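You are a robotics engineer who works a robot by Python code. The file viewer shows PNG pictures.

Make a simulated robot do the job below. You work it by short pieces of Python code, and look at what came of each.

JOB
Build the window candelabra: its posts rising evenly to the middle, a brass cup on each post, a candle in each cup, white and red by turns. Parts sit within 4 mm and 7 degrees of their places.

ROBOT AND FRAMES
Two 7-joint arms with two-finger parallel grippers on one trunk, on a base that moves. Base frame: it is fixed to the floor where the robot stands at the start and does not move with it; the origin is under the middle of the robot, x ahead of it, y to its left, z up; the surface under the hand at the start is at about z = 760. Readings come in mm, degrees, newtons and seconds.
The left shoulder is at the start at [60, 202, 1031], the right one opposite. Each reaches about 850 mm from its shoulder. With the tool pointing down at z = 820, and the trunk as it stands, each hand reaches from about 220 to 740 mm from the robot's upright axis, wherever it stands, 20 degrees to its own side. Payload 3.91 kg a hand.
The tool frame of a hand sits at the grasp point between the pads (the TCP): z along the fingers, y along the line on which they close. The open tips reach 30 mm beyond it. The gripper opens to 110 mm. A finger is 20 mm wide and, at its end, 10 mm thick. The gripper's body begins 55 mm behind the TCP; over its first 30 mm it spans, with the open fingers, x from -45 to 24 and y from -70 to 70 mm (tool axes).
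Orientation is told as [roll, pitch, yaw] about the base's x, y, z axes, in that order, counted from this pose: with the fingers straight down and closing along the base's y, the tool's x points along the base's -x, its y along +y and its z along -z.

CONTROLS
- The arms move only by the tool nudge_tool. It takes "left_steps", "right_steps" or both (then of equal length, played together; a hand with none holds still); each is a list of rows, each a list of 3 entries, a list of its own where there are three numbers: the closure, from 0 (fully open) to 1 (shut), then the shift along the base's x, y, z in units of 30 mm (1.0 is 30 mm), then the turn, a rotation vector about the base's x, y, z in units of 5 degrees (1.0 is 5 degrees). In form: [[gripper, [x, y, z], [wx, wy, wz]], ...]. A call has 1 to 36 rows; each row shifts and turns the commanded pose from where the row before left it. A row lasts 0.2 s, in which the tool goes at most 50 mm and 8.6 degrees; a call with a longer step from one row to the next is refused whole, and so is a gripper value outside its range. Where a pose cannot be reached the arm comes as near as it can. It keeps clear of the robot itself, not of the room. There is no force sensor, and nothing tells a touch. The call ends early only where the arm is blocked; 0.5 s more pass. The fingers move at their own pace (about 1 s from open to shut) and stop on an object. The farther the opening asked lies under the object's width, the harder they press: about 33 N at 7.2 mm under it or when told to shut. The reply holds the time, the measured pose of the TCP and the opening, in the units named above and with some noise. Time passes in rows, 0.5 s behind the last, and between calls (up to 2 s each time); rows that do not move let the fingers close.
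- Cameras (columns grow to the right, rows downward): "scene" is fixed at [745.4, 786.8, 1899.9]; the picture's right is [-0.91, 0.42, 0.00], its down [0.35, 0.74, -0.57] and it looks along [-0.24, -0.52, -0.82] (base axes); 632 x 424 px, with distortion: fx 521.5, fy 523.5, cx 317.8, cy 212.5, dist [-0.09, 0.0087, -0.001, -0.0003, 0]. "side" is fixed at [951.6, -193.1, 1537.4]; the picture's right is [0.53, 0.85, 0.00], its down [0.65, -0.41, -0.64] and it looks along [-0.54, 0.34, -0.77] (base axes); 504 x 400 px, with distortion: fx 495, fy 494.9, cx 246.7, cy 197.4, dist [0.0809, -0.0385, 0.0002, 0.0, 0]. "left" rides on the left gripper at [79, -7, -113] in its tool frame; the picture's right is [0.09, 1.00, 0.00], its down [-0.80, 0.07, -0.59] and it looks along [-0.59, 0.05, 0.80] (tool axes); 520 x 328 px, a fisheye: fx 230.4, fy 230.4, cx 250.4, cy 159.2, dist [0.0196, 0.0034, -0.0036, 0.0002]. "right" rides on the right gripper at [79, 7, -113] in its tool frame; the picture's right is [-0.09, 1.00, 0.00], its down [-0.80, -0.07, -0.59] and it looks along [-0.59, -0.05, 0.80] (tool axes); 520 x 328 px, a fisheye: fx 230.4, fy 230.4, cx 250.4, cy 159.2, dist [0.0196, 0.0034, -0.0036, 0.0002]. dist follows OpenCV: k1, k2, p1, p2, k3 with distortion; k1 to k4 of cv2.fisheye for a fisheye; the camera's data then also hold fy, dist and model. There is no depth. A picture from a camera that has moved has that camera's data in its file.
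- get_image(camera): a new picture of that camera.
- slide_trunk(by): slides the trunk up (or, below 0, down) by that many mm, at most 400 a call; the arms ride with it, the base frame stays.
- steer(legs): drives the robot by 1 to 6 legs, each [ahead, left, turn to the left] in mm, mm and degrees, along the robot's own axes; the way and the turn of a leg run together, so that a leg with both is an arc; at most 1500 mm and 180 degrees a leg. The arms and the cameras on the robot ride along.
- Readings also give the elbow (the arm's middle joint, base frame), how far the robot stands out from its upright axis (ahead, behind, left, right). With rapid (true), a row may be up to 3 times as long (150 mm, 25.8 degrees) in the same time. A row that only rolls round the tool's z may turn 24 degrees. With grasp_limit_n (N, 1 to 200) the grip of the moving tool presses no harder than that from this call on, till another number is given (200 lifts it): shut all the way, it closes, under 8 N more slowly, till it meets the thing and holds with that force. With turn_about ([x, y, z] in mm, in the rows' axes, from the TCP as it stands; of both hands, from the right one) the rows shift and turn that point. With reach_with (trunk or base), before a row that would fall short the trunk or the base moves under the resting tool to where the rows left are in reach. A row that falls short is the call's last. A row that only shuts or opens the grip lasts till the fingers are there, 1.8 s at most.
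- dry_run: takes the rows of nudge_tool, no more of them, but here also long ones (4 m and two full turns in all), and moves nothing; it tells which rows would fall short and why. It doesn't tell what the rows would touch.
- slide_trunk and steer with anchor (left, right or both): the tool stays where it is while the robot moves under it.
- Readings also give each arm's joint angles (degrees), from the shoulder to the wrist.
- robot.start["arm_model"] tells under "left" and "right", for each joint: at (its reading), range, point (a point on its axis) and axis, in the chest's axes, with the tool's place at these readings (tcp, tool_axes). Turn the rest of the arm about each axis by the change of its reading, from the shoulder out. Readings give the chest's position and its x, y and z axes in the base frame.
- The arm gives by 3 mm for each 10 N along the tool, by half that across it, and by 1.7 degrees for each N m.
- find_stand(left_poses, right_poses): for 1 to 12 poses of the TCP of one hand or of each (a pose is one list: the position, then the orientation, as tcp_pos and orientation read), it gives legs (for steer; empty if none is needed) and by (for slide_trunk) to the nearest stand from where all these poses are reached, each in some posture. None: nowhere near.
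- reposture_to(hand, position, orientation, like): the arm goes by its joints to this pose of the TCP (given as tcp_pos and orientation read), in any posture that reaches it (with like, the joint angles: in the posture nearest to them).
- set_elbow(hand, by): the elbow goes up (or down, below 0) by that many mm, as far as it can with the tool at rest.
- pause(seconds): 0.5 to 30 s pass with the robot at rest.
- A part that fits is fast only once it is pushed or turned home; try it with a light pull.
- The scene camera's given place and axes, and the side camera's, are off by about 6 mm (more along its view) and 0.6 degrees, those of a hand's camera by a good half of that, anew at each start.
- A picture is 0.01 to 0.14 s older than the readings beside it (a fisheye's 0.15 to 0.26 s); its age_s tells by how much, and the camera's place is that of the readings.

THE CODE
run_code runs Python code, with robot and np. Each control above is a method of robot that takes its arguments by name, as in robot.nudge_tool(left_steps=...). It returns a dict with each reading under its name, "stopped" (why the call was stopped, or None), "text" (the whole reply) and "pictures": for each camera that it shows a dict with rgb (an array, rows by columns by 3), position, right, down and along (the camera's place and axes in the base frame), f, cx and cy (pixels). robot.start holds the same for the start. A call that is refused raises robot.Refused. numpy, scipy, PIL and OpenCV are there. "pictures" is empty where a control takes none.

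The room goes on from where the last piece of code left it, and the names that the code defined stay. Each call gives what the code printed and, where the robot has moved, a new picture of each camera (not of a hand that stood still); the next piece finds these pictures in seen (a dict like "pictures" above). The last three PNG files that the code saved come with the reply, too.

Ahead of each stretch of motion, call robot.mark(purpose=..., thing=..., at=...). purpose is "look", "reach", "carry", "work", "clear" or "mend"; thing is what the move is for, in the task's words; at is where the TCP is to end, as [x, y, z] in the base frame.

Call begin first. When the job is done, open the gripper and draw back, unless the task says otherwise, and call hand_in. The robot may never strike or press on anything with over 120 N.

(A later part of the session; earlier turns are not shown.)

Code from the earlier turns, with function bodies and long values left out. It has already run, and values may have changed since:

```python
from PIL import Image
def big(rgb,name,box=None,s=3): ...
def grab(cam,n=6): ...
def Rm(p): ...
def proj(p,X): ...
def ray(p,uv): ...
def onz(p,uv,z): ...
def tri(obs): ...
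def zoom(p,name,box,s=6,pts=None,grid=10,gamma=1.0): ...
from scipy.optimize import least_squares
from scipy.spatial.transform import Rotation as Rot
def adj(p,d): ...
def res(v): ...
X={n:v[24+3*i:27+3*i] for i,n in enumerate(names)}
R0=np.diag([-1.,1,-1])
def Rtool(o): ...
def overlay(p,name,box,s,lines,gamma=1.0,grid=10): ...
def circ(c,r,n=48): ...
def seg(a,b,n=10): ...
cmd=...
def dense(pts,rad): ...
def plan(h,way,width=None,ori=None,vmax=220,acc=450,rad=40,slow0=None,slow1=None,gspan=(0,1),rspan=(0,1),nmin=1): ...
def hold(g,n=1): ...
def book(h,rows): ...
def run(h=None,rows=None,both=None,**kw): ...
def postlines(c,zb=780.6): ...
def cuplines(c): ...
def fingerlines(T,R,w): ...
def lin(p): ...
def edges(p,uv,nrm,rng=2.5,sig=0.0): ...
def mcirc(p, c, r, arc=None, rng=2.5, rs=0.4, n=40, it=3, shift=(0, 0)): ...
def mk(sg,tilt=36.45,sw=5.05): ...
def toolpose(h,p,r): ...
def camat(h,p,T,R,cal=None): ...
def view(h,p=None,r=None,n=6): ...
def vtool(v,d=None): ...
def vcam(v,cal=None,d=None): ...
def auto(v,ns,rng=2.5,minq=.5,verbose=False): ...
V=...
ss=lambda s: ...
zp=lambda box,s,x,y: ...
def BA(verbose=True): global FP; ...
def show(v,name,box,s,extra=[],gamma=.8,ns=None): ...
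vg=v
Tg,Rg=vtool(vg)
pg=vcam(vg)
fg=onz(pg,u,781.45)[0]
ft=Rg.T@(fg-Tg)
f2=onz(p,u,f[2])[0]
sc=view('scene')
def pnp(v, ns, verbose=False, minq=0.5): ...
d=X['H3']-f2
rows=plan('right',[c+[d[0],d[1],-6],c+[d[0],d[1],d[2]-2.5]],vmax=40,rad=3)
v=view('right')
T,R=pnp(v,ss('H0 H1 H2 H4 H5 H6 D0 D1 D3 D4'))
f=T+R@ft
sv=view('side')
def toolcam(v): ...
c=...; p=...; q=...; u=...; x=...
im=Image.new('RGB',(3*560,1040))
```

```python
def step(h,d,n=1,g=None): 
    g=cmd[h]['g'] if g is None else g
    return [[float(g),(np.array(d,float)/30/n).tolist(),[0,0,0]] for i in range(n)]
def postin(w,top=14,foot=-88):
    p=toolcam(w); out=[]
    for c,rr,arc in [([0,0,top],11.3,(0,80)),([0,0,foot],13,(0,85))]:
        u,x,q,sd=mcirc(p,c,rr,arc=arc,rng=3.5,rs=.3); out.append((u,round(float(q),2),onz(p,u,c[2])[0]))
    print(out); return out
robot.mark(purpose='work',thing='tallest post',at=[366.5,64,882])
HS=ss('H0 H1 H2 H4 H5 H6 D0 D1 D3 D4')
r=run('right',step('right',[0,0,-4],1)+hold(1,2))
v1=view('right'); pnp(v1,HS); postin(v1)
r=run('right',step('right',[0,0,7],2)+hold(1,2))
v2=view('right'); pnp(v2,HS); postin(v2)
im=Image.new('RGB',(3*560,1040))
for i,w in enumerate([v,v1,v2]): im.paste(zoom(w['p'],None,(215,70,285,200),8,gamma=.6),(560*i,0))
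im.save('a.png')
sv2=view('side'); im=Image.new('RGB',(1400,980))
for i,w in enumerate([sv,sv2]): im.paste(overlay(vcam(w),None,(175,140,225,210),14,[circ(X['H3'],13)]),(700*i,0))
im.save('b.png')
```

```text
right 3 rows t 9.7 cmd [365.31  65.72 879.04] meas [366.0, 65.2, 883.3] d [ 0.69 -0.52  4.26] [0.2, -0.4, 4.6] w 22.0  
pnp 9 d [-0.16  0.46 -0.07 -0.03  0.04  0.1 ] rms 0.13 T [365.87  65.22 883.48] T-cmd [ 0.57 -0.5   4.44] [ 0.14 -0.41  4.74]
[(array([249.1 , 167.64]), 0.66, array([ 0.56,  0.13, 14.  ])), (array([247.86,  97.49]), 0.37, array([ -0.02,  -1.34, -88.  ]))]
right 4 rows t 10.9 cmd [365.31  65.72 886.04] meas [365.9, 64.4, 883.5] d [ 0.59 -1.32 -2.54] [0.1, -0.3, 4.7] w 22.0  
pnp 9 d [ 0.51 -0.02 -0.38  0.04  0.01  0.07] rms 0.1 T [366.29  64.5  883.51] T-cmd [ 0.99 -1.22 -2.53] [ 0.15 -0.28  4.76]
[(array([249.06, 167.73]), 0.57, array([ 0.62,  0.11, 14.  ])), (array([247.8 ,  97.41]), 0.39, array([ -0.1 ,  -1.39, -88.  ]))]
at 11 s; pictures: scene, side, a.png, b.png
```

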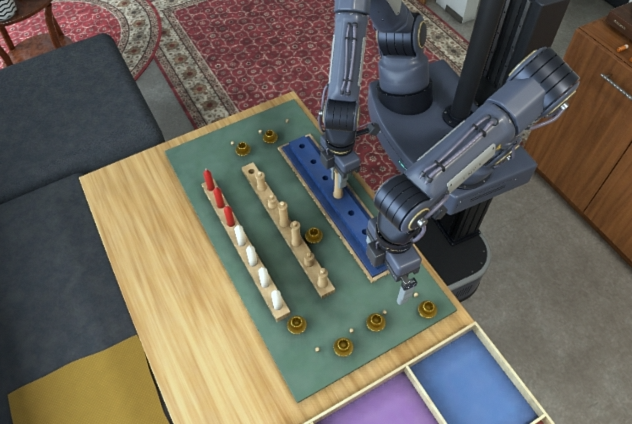

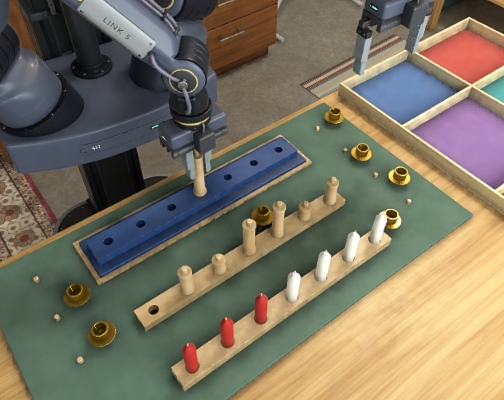

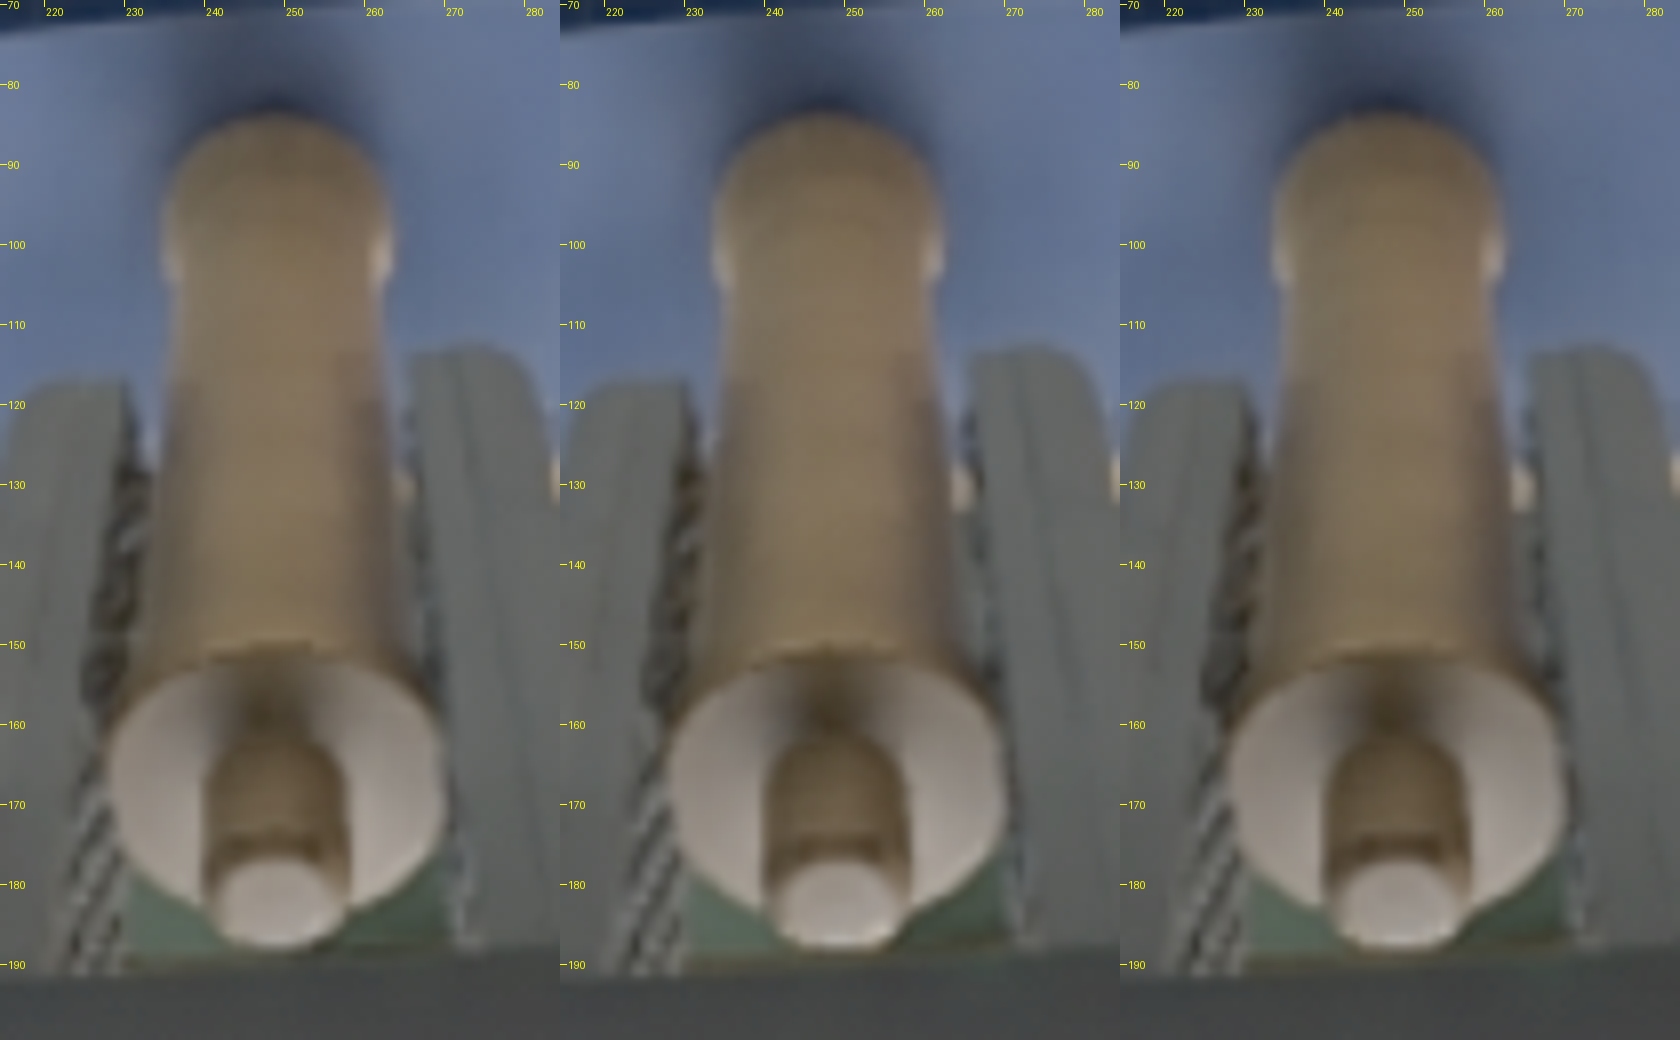

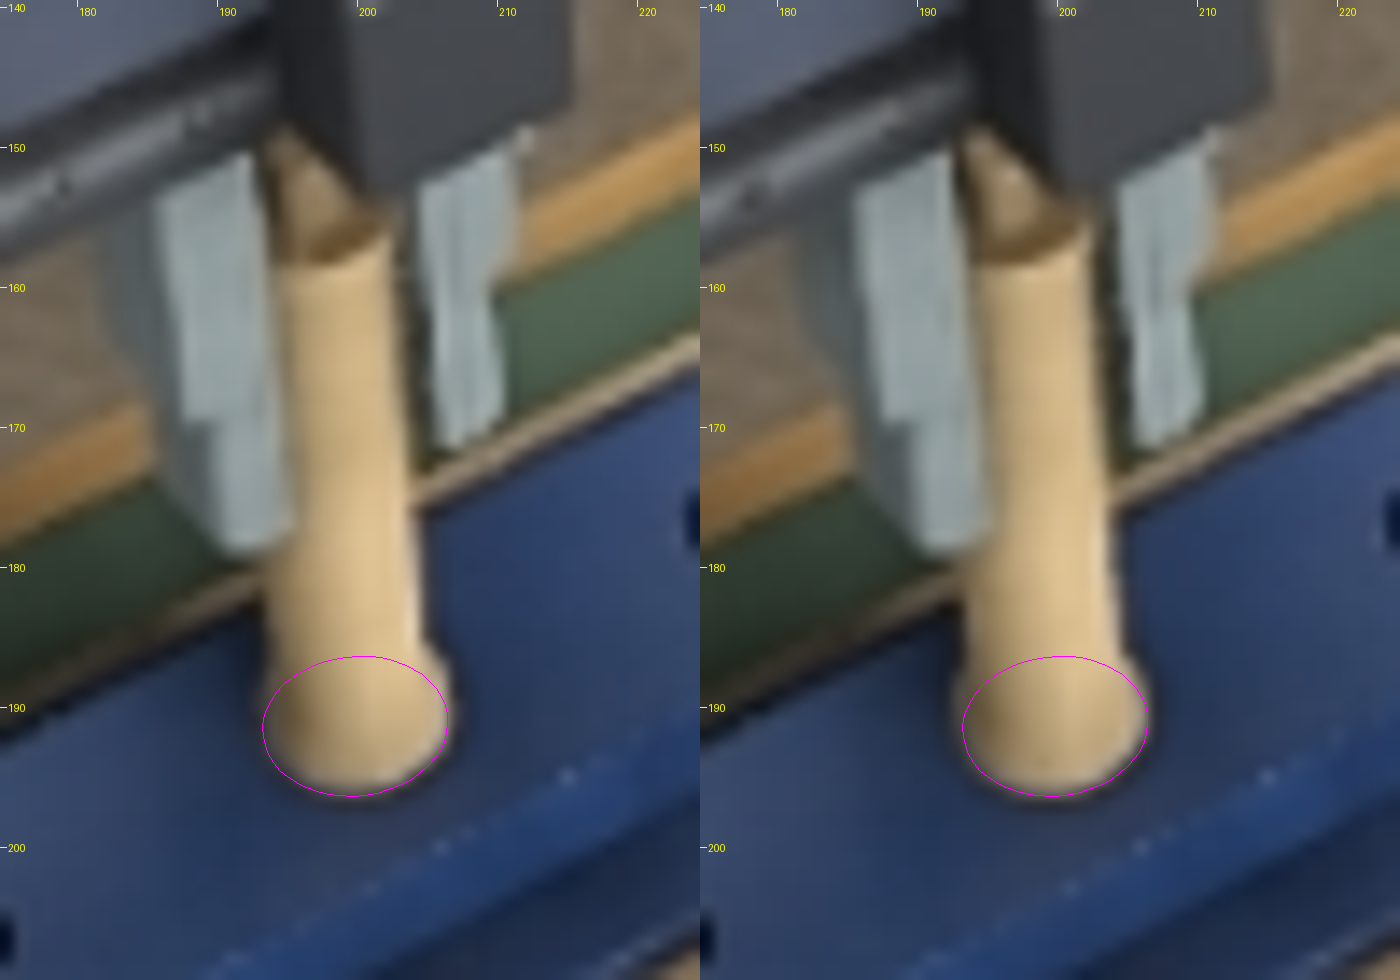

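```python
ERR={'right':np.array([1.0,-1.2,0.2]),'left':np.zeros(3)}
ZR=782.4
def reach(h,tgt,up,width,thing,force=30,over=None,open_first=True,ori=None,via=None,mark_clear=None):
    c=cmd[h]['p'].copy(); t=np.array(tgt,float)-ERR[h]
    if open_first:
        robot.mark(purpose='clear',thing=mark_clear or thing,at=(c+[0,0,up]).round(1).tolist())
        run(h,hold(1-width/110))
    over=t[2]+45 if over is None else over
    way=[c+[0,0,up]]+(via or [])+[[t[0],t[1],over],t]
    robot.mark(purpose='reach',thing=thing,at=np.round(tgt,1).tolist())
    rows=plan(h,way,width=width,ori=ori,rad=28,slow1=(20,90))
    rows+=hold(1.0)
    return run(h,rows,grasp_limit_n=force)
def gz(top): return max(top-8,ZR+41)
t=X['T3']; 
r=reach('right',[t[0],t[1],gz(t[2])],65,42,'second tallest post',over=925,mark_clear='tallest post')
vg=view('right'); Tg,Rg=pnp(vg,ss('T1 T2 T4 T5 D1 D2'))
postin(vg,top=t[2]-Tg[2],foot=ZR-Tg[2])
show(vg,'a.png',(100,0,420,200),5,[circ([*t[:2],ZR],13)])
```

```text
right 1 rows t 11.6 cmd [365.31  65.72 886.04] meas [364.8, 64.3, 882.8] d [-0.51 -1.42 -3.24] [0.0, -0.4, 4.7] w 42.0  
right 10 rows t 14.7 cmd [525.44  78.31 852.85] meas [525.7, 76.8, 852.5] d [ 0.26 -1.51 -0.35] [-0.2, -0.3, 4.7] w 21.9  
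pnp 6 d [ 0.2  -0.11 -1.04 -0.02 -0.02  0.06] rms 0.09 T [526.93  77.03 850.89] T-cmd [ 1.49 -1.28 -1.96] [-0.2  -0.33  4.76]
[(array([248.81, 160.36]), 0.57, array([-1.51,  0.15, 10.16])), (array([249.36, 103.87]), 0.49, array([ -1.7 ,   0.26, -68.49]))]
at 15 s; pictures: scene, right, side, a.png
```

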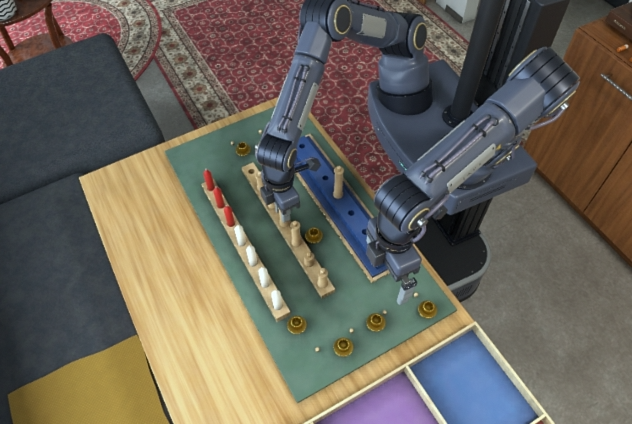

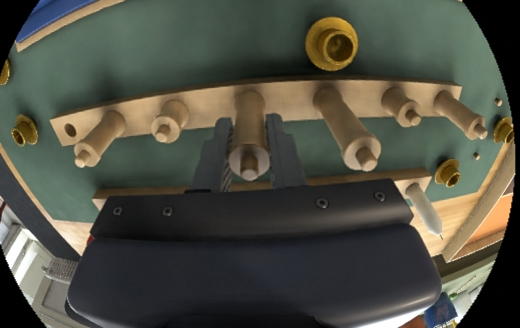

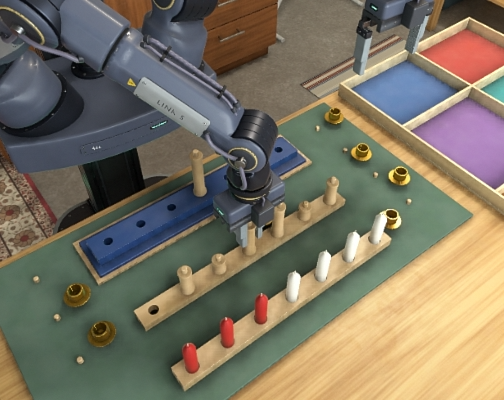

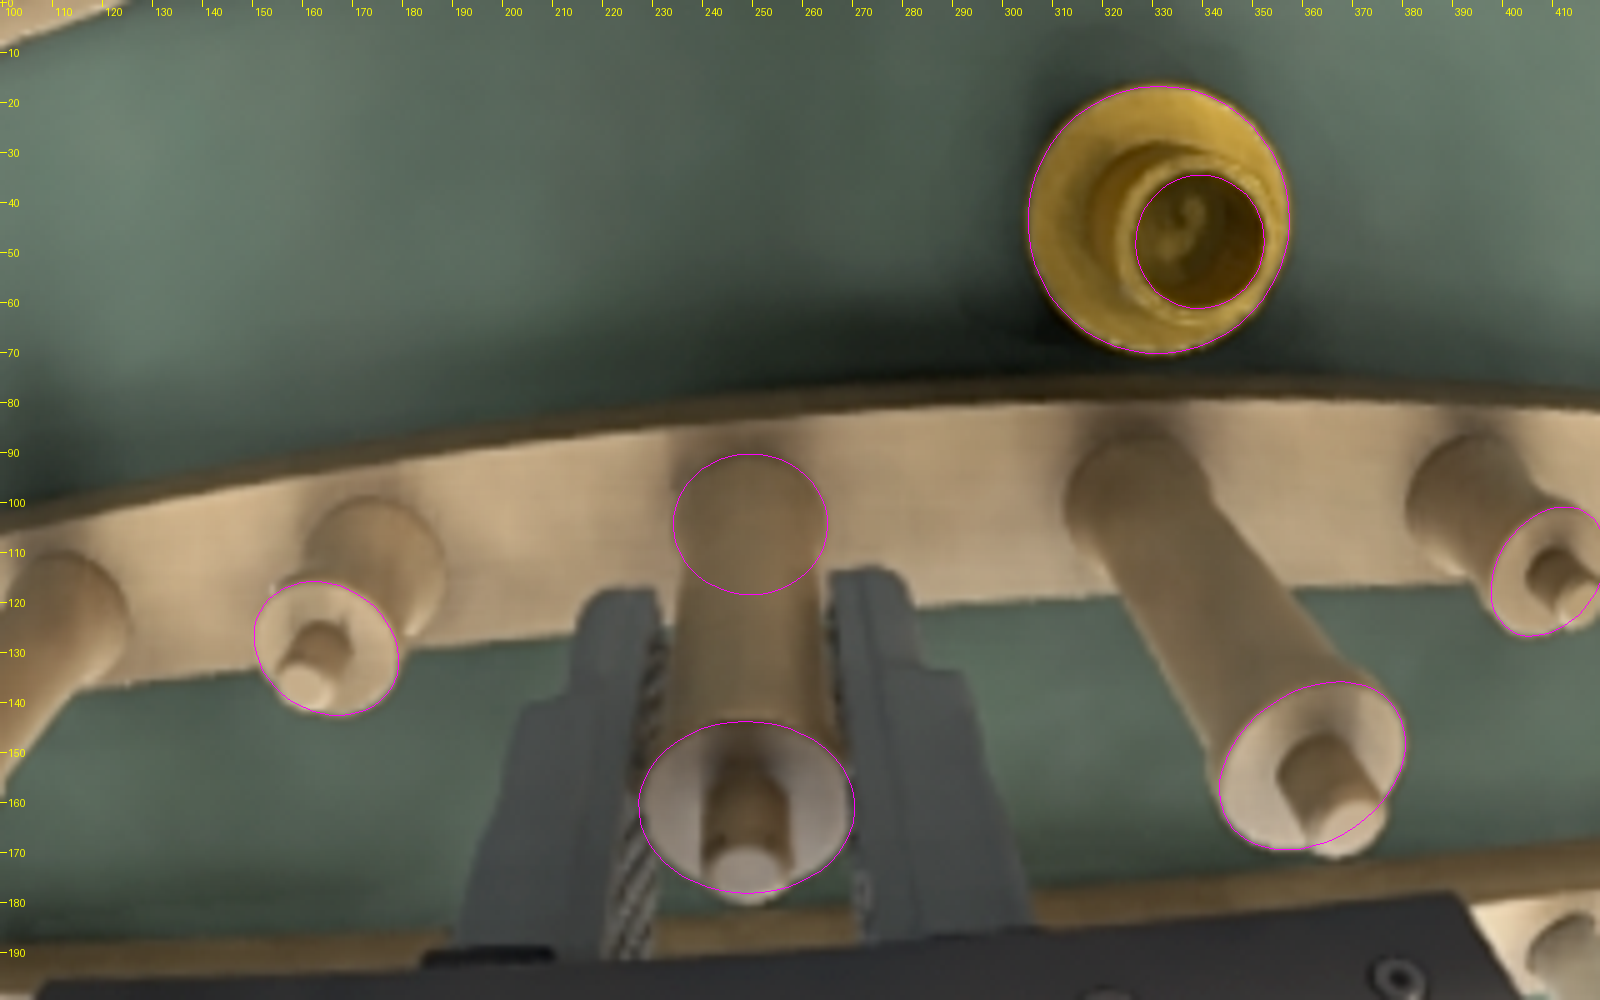

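```python
ERR={'right':np.zeros(3),'left':np.zeros(3)}
def sync(h,T): cmd[h]['p']=np.array(T,float).copy()
def footvec(v,fz,r=13,guess=(0,0)):
    p=toolcam(v); u,x,q,sd=mcirc(p,[guess[0],guess[1],fz],r,arc=(0,85),rng=3,rs=.3); return onz(p,u,fz)[0],q,x
def inworld(v,a):
    T,R=vtool(v); return T+R@R0@np.array(a)
FREE=ss('H0 H1 H2 H4 H5 H6')
def carry_post(h,vg,hn,thing,lift=50,side=0):
    Tg,Rg=vtool(vg); sync(h,Tg); fz=ZR-Tg[2]; a,q,x=footvec(vg,fz); H=X[hn]
    off=inworld(vg,a)-Tg; t=H+[0,0,21]-off
    robot.mark(purpose='carry',thing=thing,at=(H-off).round(1).tolist())
    z=Tg[2]+lift
    rows=plan(h,[[Tg[0],Tg[1],z],[t[0]+55,t[1]+side,z+2],[t[0],t[1],z],t],rad=[30,50,14],slow0=(16,70))+hold(1,2)
    run(h,rows)
    v=view(h); T,R=pnp(v,[n for n in FREE if n!=hn]+ss('D0 D1 D3 D4')); sync(h,T)
    a2,q,x=footvec(v,fz,guess=a[:2]); f=inworld(v,a2)
    print('foot in hand',a,a2,round(q,2),x,'foot',f,'hole',H,'corr',H-f)
    sv=view('side'); u=proj(vcam(sv),f)[0].astype(int); L=[circ(f,13),circ(f-[0,0,14],7.3),circ(H,8)]
    im=Image.new('RGB',(1500,800)); im.paste(overlay(vcam(sv),None,(u[0]-22,u[1]-25,u[0]+22,u[1]+25),16,L),(0,0))
    im.paste(overlay(vcam(v),None,(210,70,290,150),10,L,gamma=.7),(704,0)); im.save('a.png')
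    return v,f
v,f=carry_post('right',vg,'H2','second tallest post')
```

```text
right 10 rows t 16.8 cmd [373.37  -1.94 885.99] meas [371.5, -2.4, 886.9] d [-1.87 -0.46  0.91] [0.0, 0.0, 4.7] w 21.9  
pnp 7 d [ 0.9  -0.58  0.31  0.03 -0.   -0.02] rms 0.06 T [372.54  -2.95 886.94] T-cmd [-0.83 -1.01  0.95] [-0.01 -0.04  4.69]
foot in hand [ -1.7    0.26 -68.49] [ -1.2    0.33 -68.49] 0.69 [ 0.14  0.54 -0.02] foot [371.37  -2.72 818.45] hole [372.06  -2.03 796.5 ] corr [  0.69   0.69 -21.95]
at 17 s; pictures: scene, right, side, a.png
```

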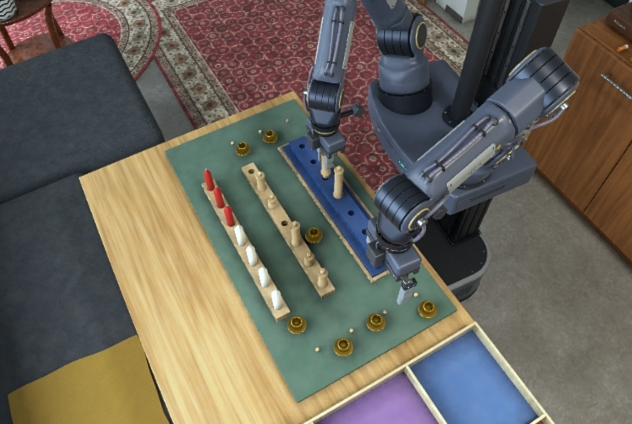

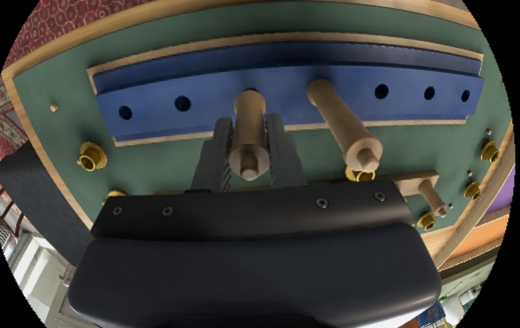

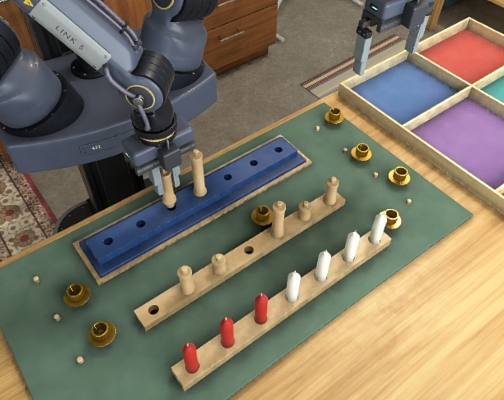

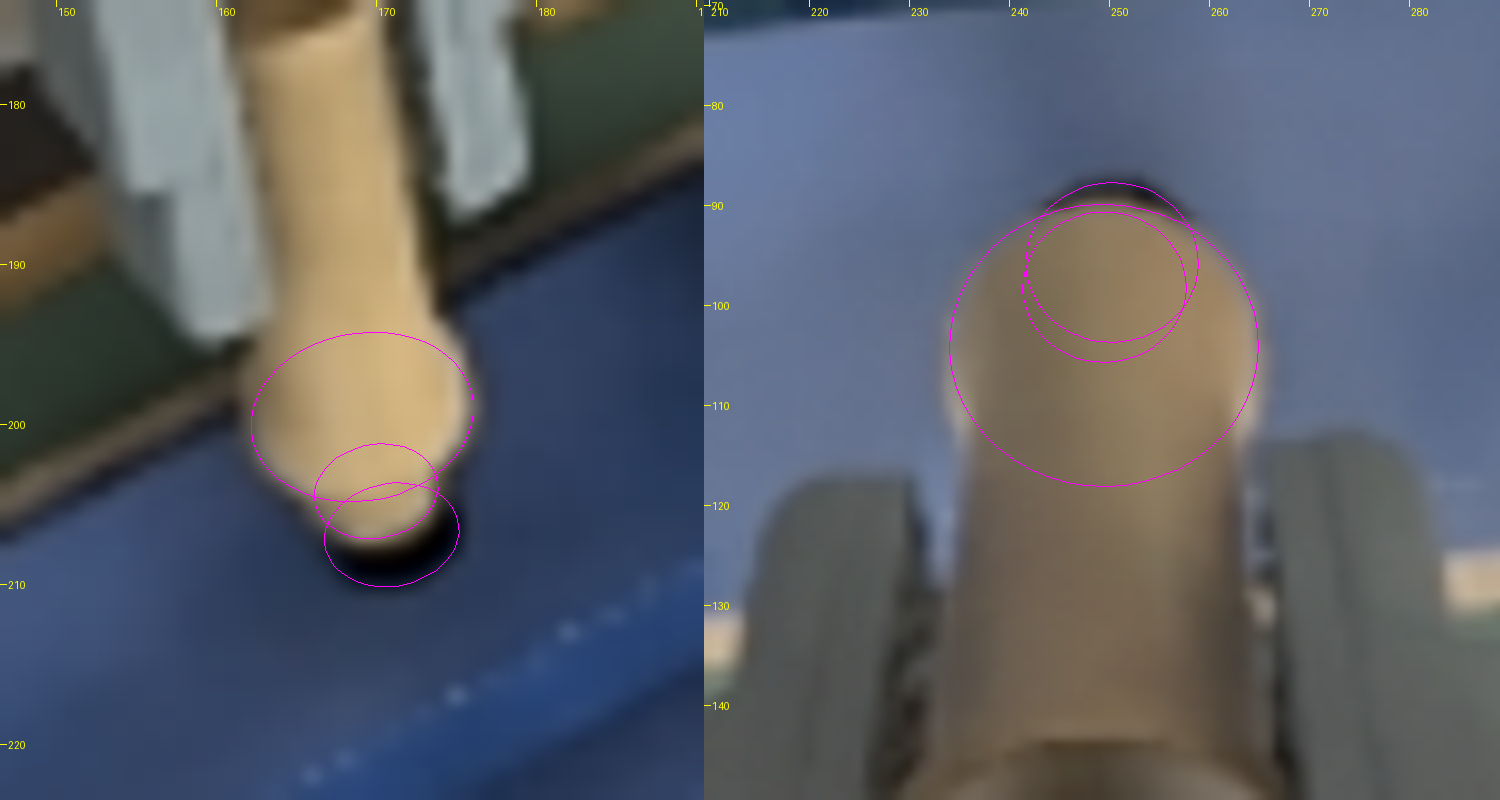

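```python
def insert(h,d,thing,pre=4,press=5,pull=3.5,ns=None,vmax=45):
    c=cmd[h]['p'].copy(); seat=c+d
    rows=plan(h,[c+[d[0],d[1],-pre],seat-[0,0,press]],vmax=vmax,rad=2)+hold(1,1)
    if pull is not None: rows+=step(h,[0,0,press+pull],2)
    rows+=hold(1,2)
    r=run(h,rows)
    v=view(h); T,R=pnp(v,ns); print('TCP - expected seat',T-seat); sync(h,T)
    return v
v2=insert('right',X['H2']-f,'second tallest post',ns=ss('H0 H1 H4 H5 H6 D0'))
a,q,x=footvec(v2,-68.5); print(a,inworld(v2,a),X['H2'])
def seatpic(v,H,rr=13):
    sv=view('side'); u=proj(vcam(sv),H)[0].astype(int); L=[circ(H,rr)]
    im=Image.new('RGB',(1500,800)); im.paste(overlay(vcam(sv),None,(u[0]-22,u[1]-35,u[0]+22,u[1]+15),16,L),(0,0))
    im.paste(overlay(vcam(v),None,(210,70,290,150),10,L,gamma=.7),(704,0)); im.save('a.png')
seatpic(v2,X['H2'])
```

```text
right 9 rows t 18.8 cmd [373.23  -2.26 868.49] meas [372.7, -2.7, 866.9] d [-0.53 -0.44 -1.59] [0.0, 0.0, 4.7] w 21.9  
pnp 6 d [ 0.83 -0.28 -0.59 -0.01 -0.   -0.01] rms 0.08 T [373.03  -2.44 866.55] T-cmd [-0.2  -0.17 -1.94] [ 0.01 -0.05  4.71]
TCP - expected seat [-0.2  -0.17  1.56]
[ -0.94  -0.15 -68.5 ] [372.15  -2.65 798.04] [372.06  -2.03 796.5 ]
at 19 s; pictures: scene, right, side, a.png
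```

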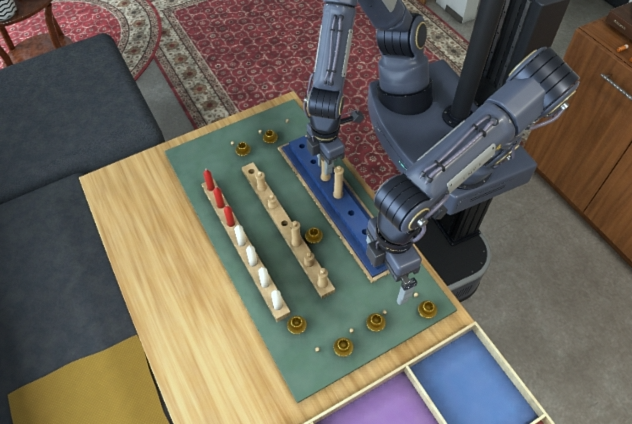

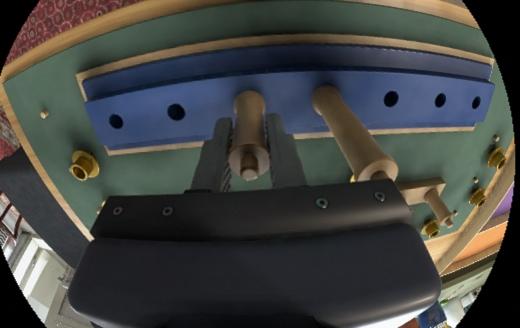

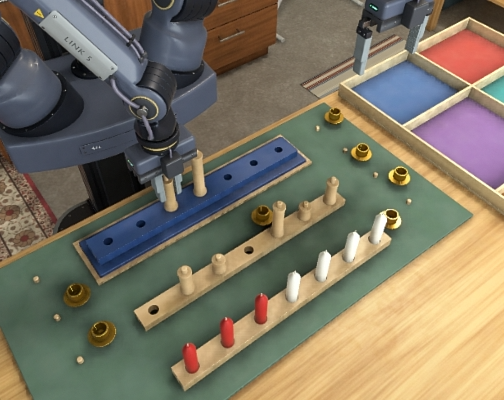

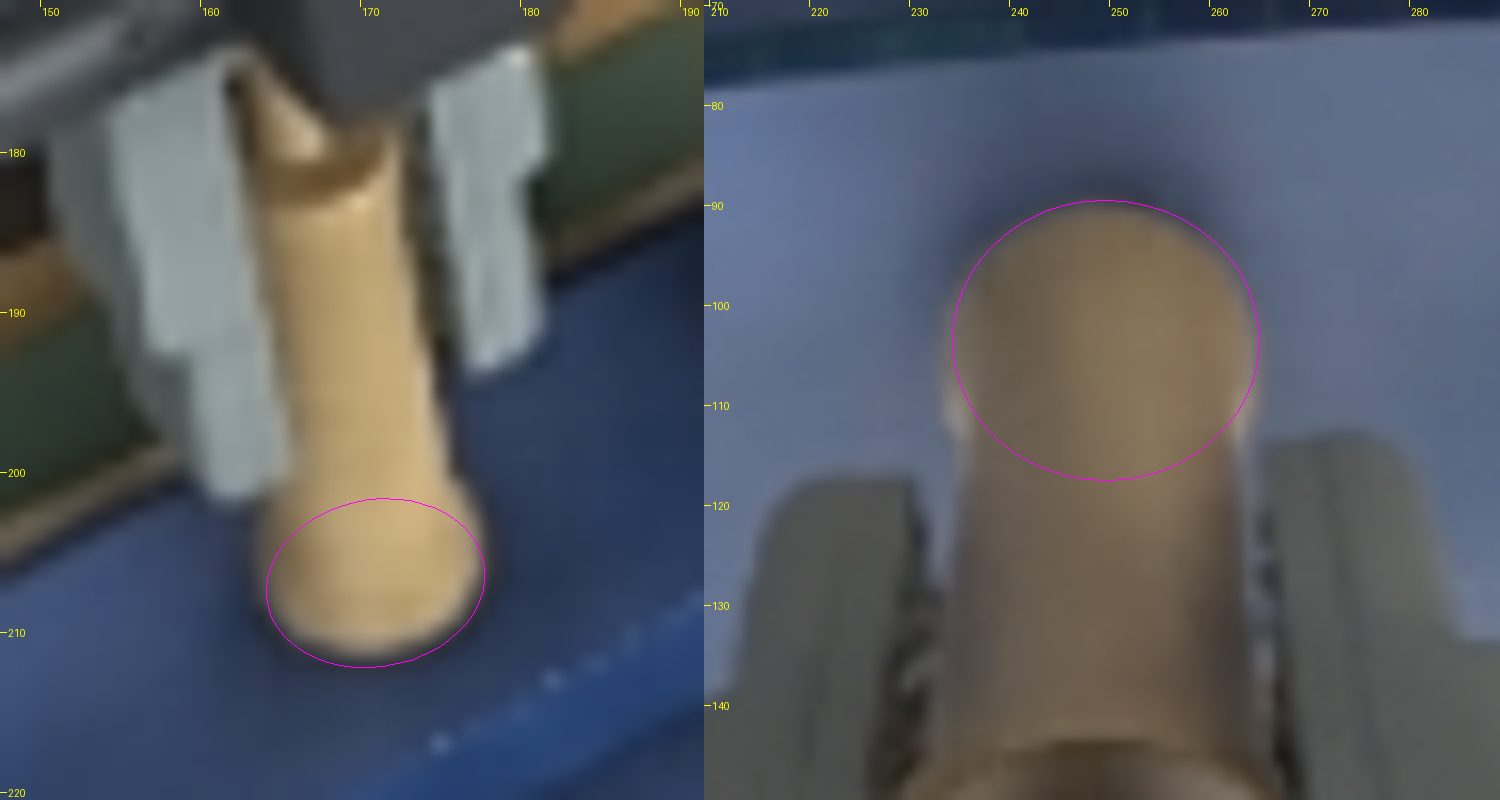

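```python
robot.mark(purpose='work',thing='second tallest post',at=[373,-2.3,865])
c=cmd['right']['p'].copy()
rows=step('right',[0,0.3,18],2)+hold(1,1)+step('right',[0,0,-19.5-10],4)+hold(1,2)
r=run('right',rows)
HS=ss('H0 H1 H4 H5 H6 D0')
v3=view('right'); T,R=pnp(v3,HS); postin(v2,10.16,-68.5); postin(v3,10.16,-68.5)
seatpic(v3,X['H2'])
```

```text
right 9 rows t 20.9 cmd [373.03  -2.14 855.05] meas [373.0, -1.7, 863.7] d [-0.03  0.44  8.65] [0.1, -0.3, 4.8] w 21.9  
pnp 6 d [ 0.46  0.51 -0.63 -0.01  0.    0.05] rms 0.07 T [373.68  -1.18 862.59] T-cmd [0.65 0.95 7.54] [ 0.14 -0.33  4.79]
[(array([248.9 , 160.32]), 0.61, array([-1.53,  0.2 , 10.16])), (array([248.96, 104.72]), 0.7, array([ -0.94,  -0.15, -68.5 ]))]
[(array([248.87, 162.01]), 0.55, array([-0.36,  0.08, 10.16])), (array([248.52, 104.69]), 0.56, array([ -1.01,  -0.52, -68.5 ]))]
at 21 s; pictures: scene, right, side, a.png
```

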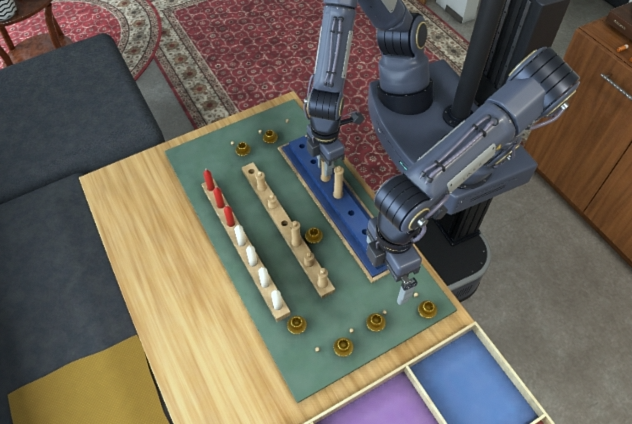

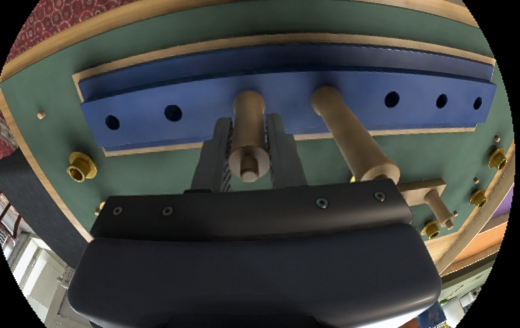

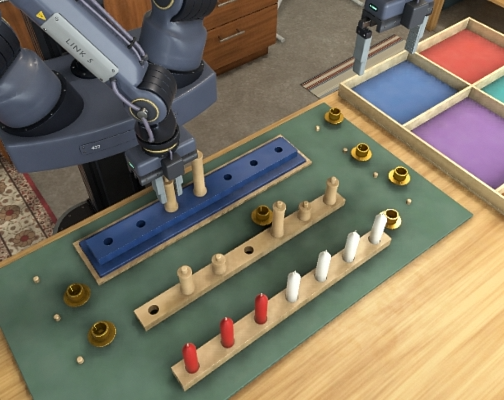

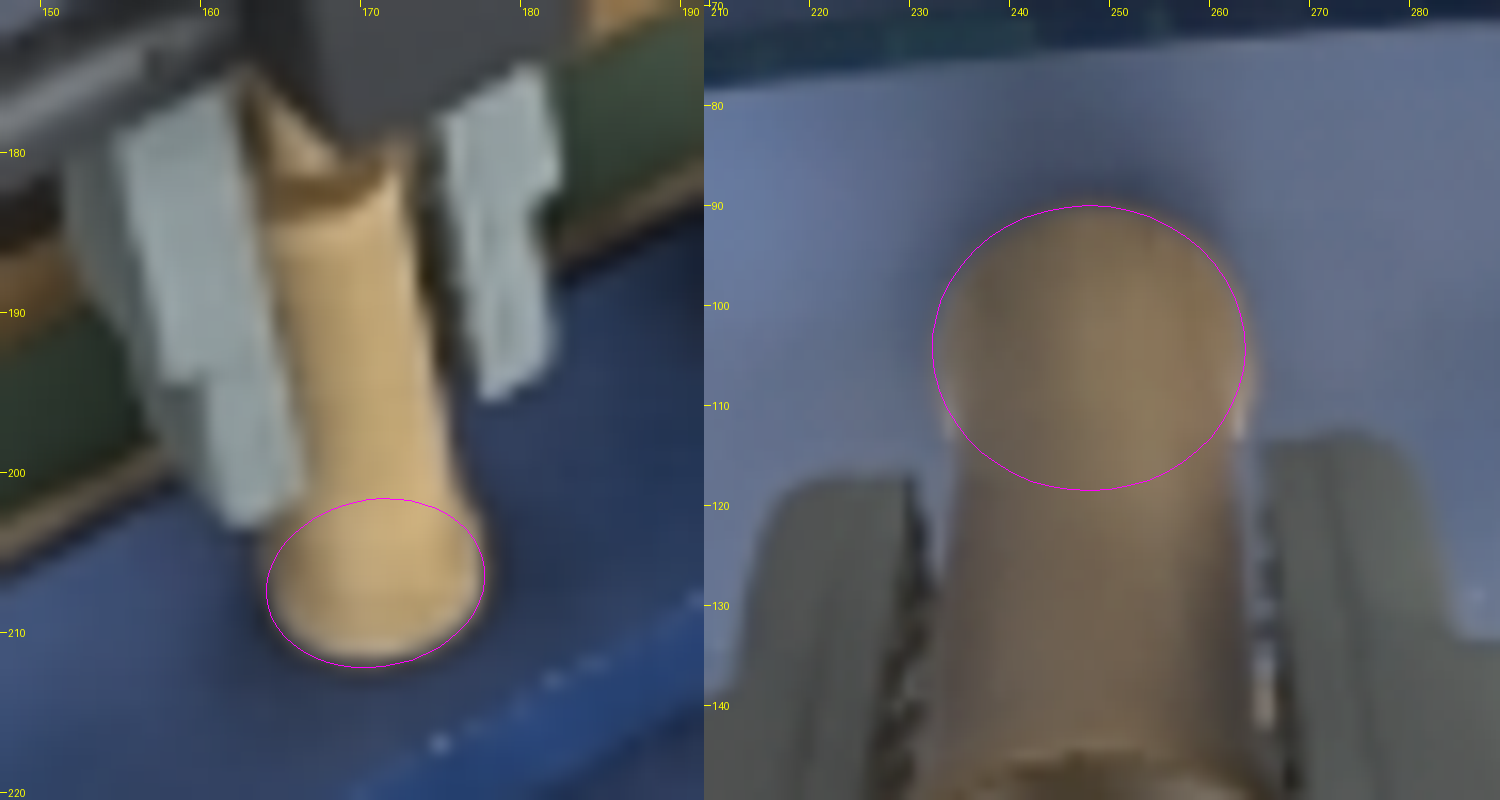

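```python
r=run('right',step('right',[0,0,8],1)+hold(1,1)+step('right',[0,0,7],2)+hold(1,2),grasp_limit_n=3)
v4=view('right'); T,R=pnp(v4,HS); postin(v4,10.16,-68.5)
seatpic(v4,X['H2'])
im=Image.new('RGB',(3*560,1040))
for i,w in enumerate([v2,v3,v4]): im.paste(zoom(w['p'],None,(215,70,285,200),8,gamma=.6),(560*i,0))
im.save('b.png')
```

```text
right 6 rows t 22.2 cmd [373.03  -2.14 870.05] meas [372.6, -1.1, 870.3] d [-0.43  1.04  0.25] [0.2, -0.1, 4.8] w 23.2  
pnp 6 d [ 0.15 -0.05 -0.57 -0.26 -0.01  0.07] rms 0.06 T [373.19  -0.85 870.01] T-cmd [ 0.17  1.29 -0.04] [-0.07 -0.04  4.79]
[(array([249.12, 162.37]), 0.59, array([-0.1 ,  0.19, 10.16])), (array([248.07, 105.45]), 0.74, array([ -0.34,  -0.96, -68.5 ]))]
at 22 s; pictures: scene, right, side, a.png, b.png
```

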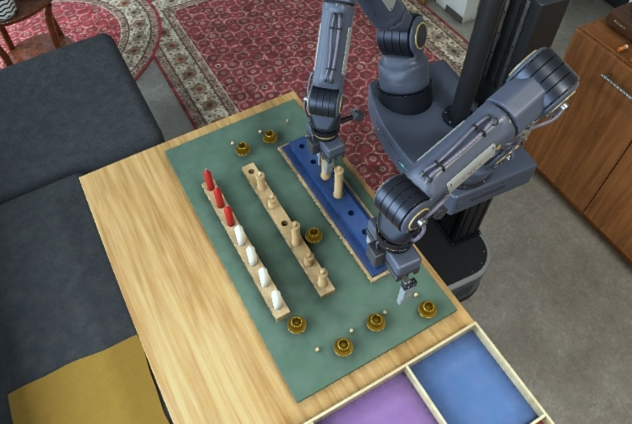

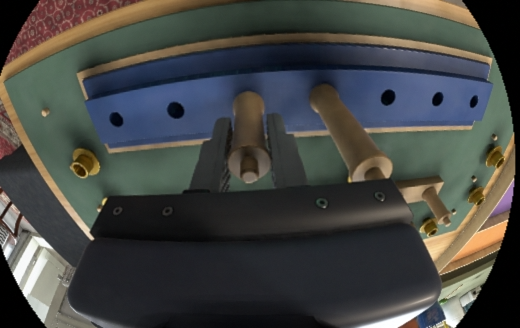

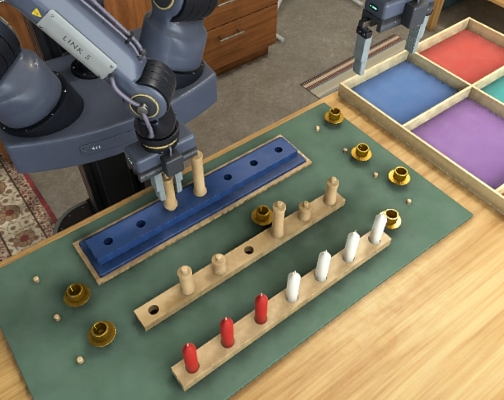

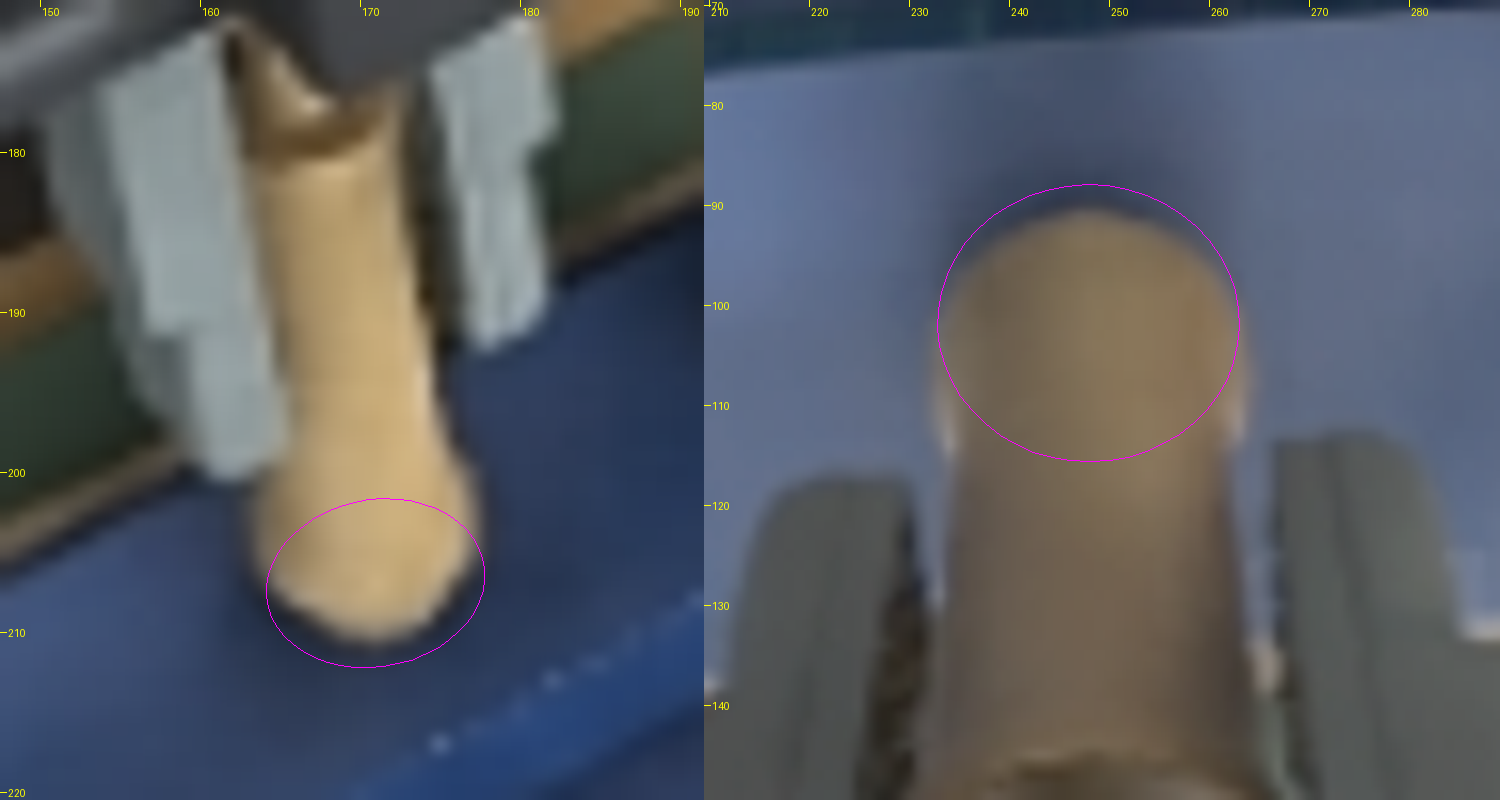

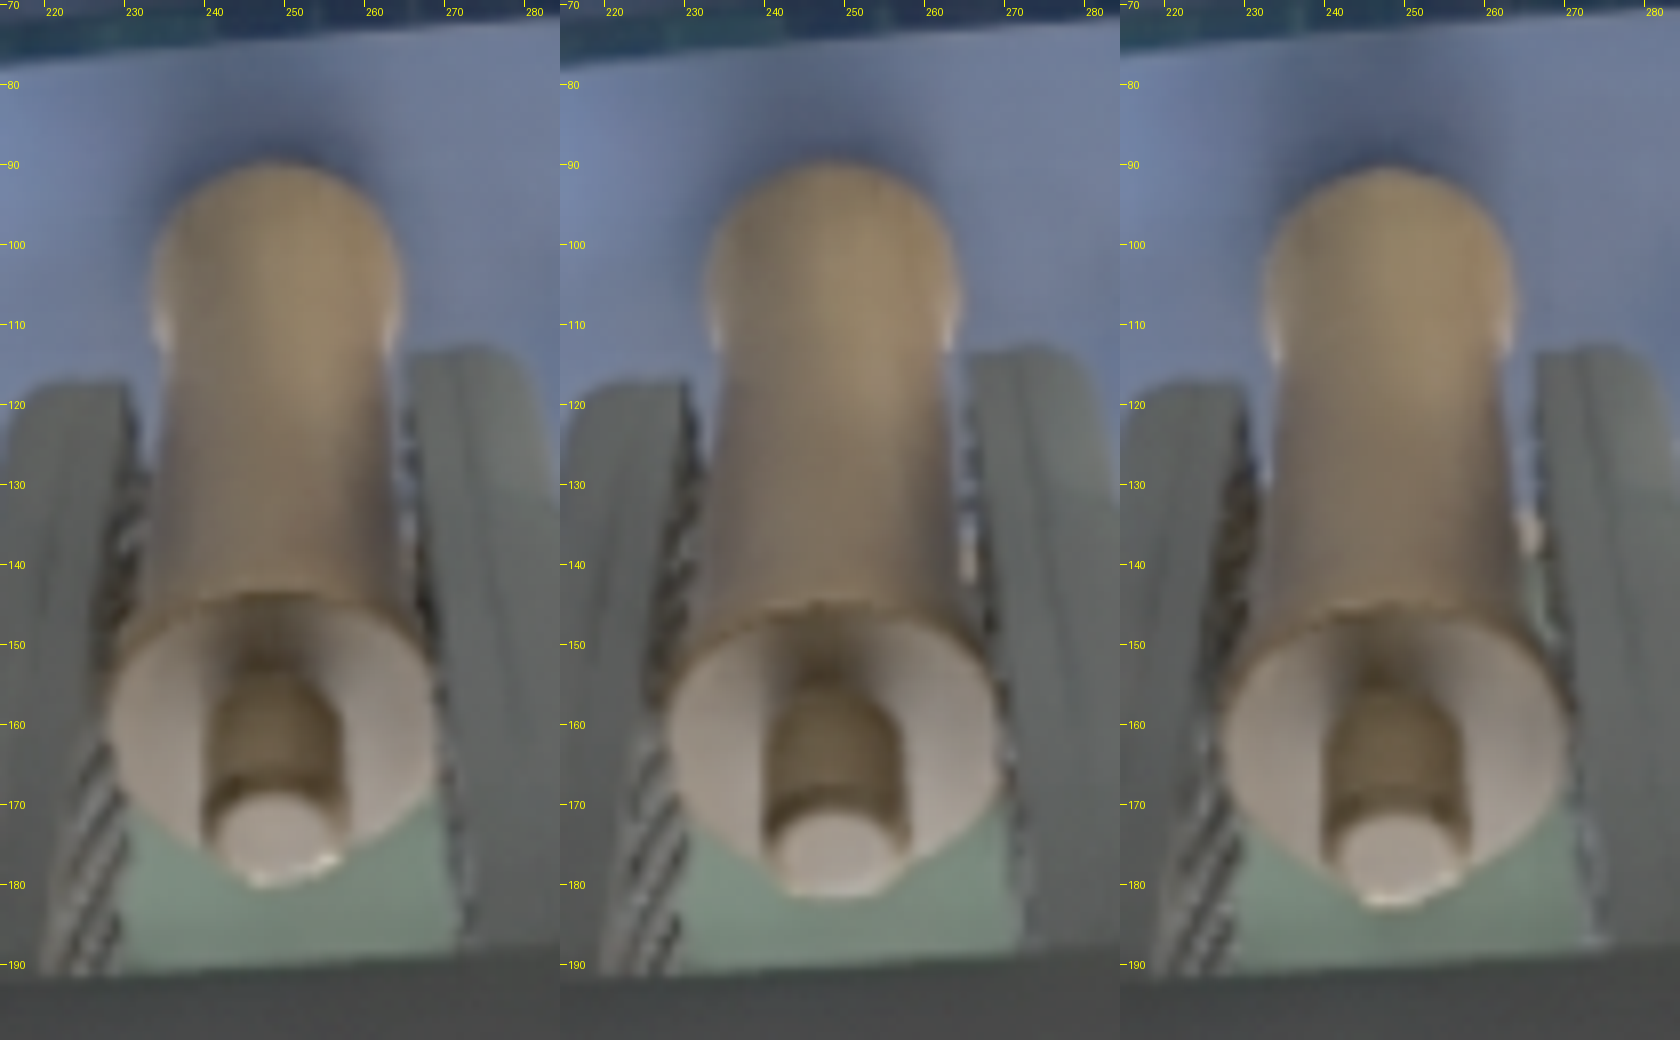

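```python
sync('right',T)
robot.mark(purpose='carry',thing='second tallest post',at=[373,-2,863])
r=run('right',step('right',[-0.3,-0.7,-10.5],2),grasp_limit_n=20)
cmd['right']['p']+=[0,0,1.5]
t=X['T1']
r=reach('right',[t[0],t[1],gz(t[2])],62,42,'third tallest post',over=895,mark_clear='second tallest post',force=25)
vg=view('right'); Tg,Rg=pnp(vg,ss('T2 T4 T5 D0 D1 D2'))
postin(vg,top=t[2]-Tg[2],foot=ZR-Tg[2])
show(vg,'a.png',(100,0,420,200),5,[circ([*t[:2],ZR],13)],ns=ss('T1 T2 T4 D0 D1 D2'))
```

```text
right 2 rows t 22.9 cmd [372.89  -1.55 859.51] meas [374.3, -1.6, 863.0] d [ 1.41 -0.05  3.49] [0.2, -0.2, 4.8] w 22.7  
right 1 rows t 23.9 cmd [372.89  -1.55 861.01] meas [372.0, -1.9, 859.9] d [-0.89 -0.35 -1.11] [0.0, -0.2, 4.8] w 42.6  
right 11 rows t 27.7 cmd [537.67 -54.57 828.7 ] meas [538.5, -52.2, 827.8] d [ 0.83  2.37 -0.9 ] [-0.1, -0.2, 4.7] w 22.3  
pnp 4 d [ 0.68 -2.37  0.31  0.05  0.01 -0.01] rms 0.18 T [539.3  -54.89 827.97] T-cmd [ 1.64 -0.31 -0.73] [-0.03 -0.22  4.68]
[(array([249.02, 159.12]), 0.55, array([-1.28,  0.24,  8.73])), (array([248.6 , 116.43]), 0.7, array([ -1.11,  -0.31, -45.57]))]
at 28 s; pictures: scene, right, side, a.png
```

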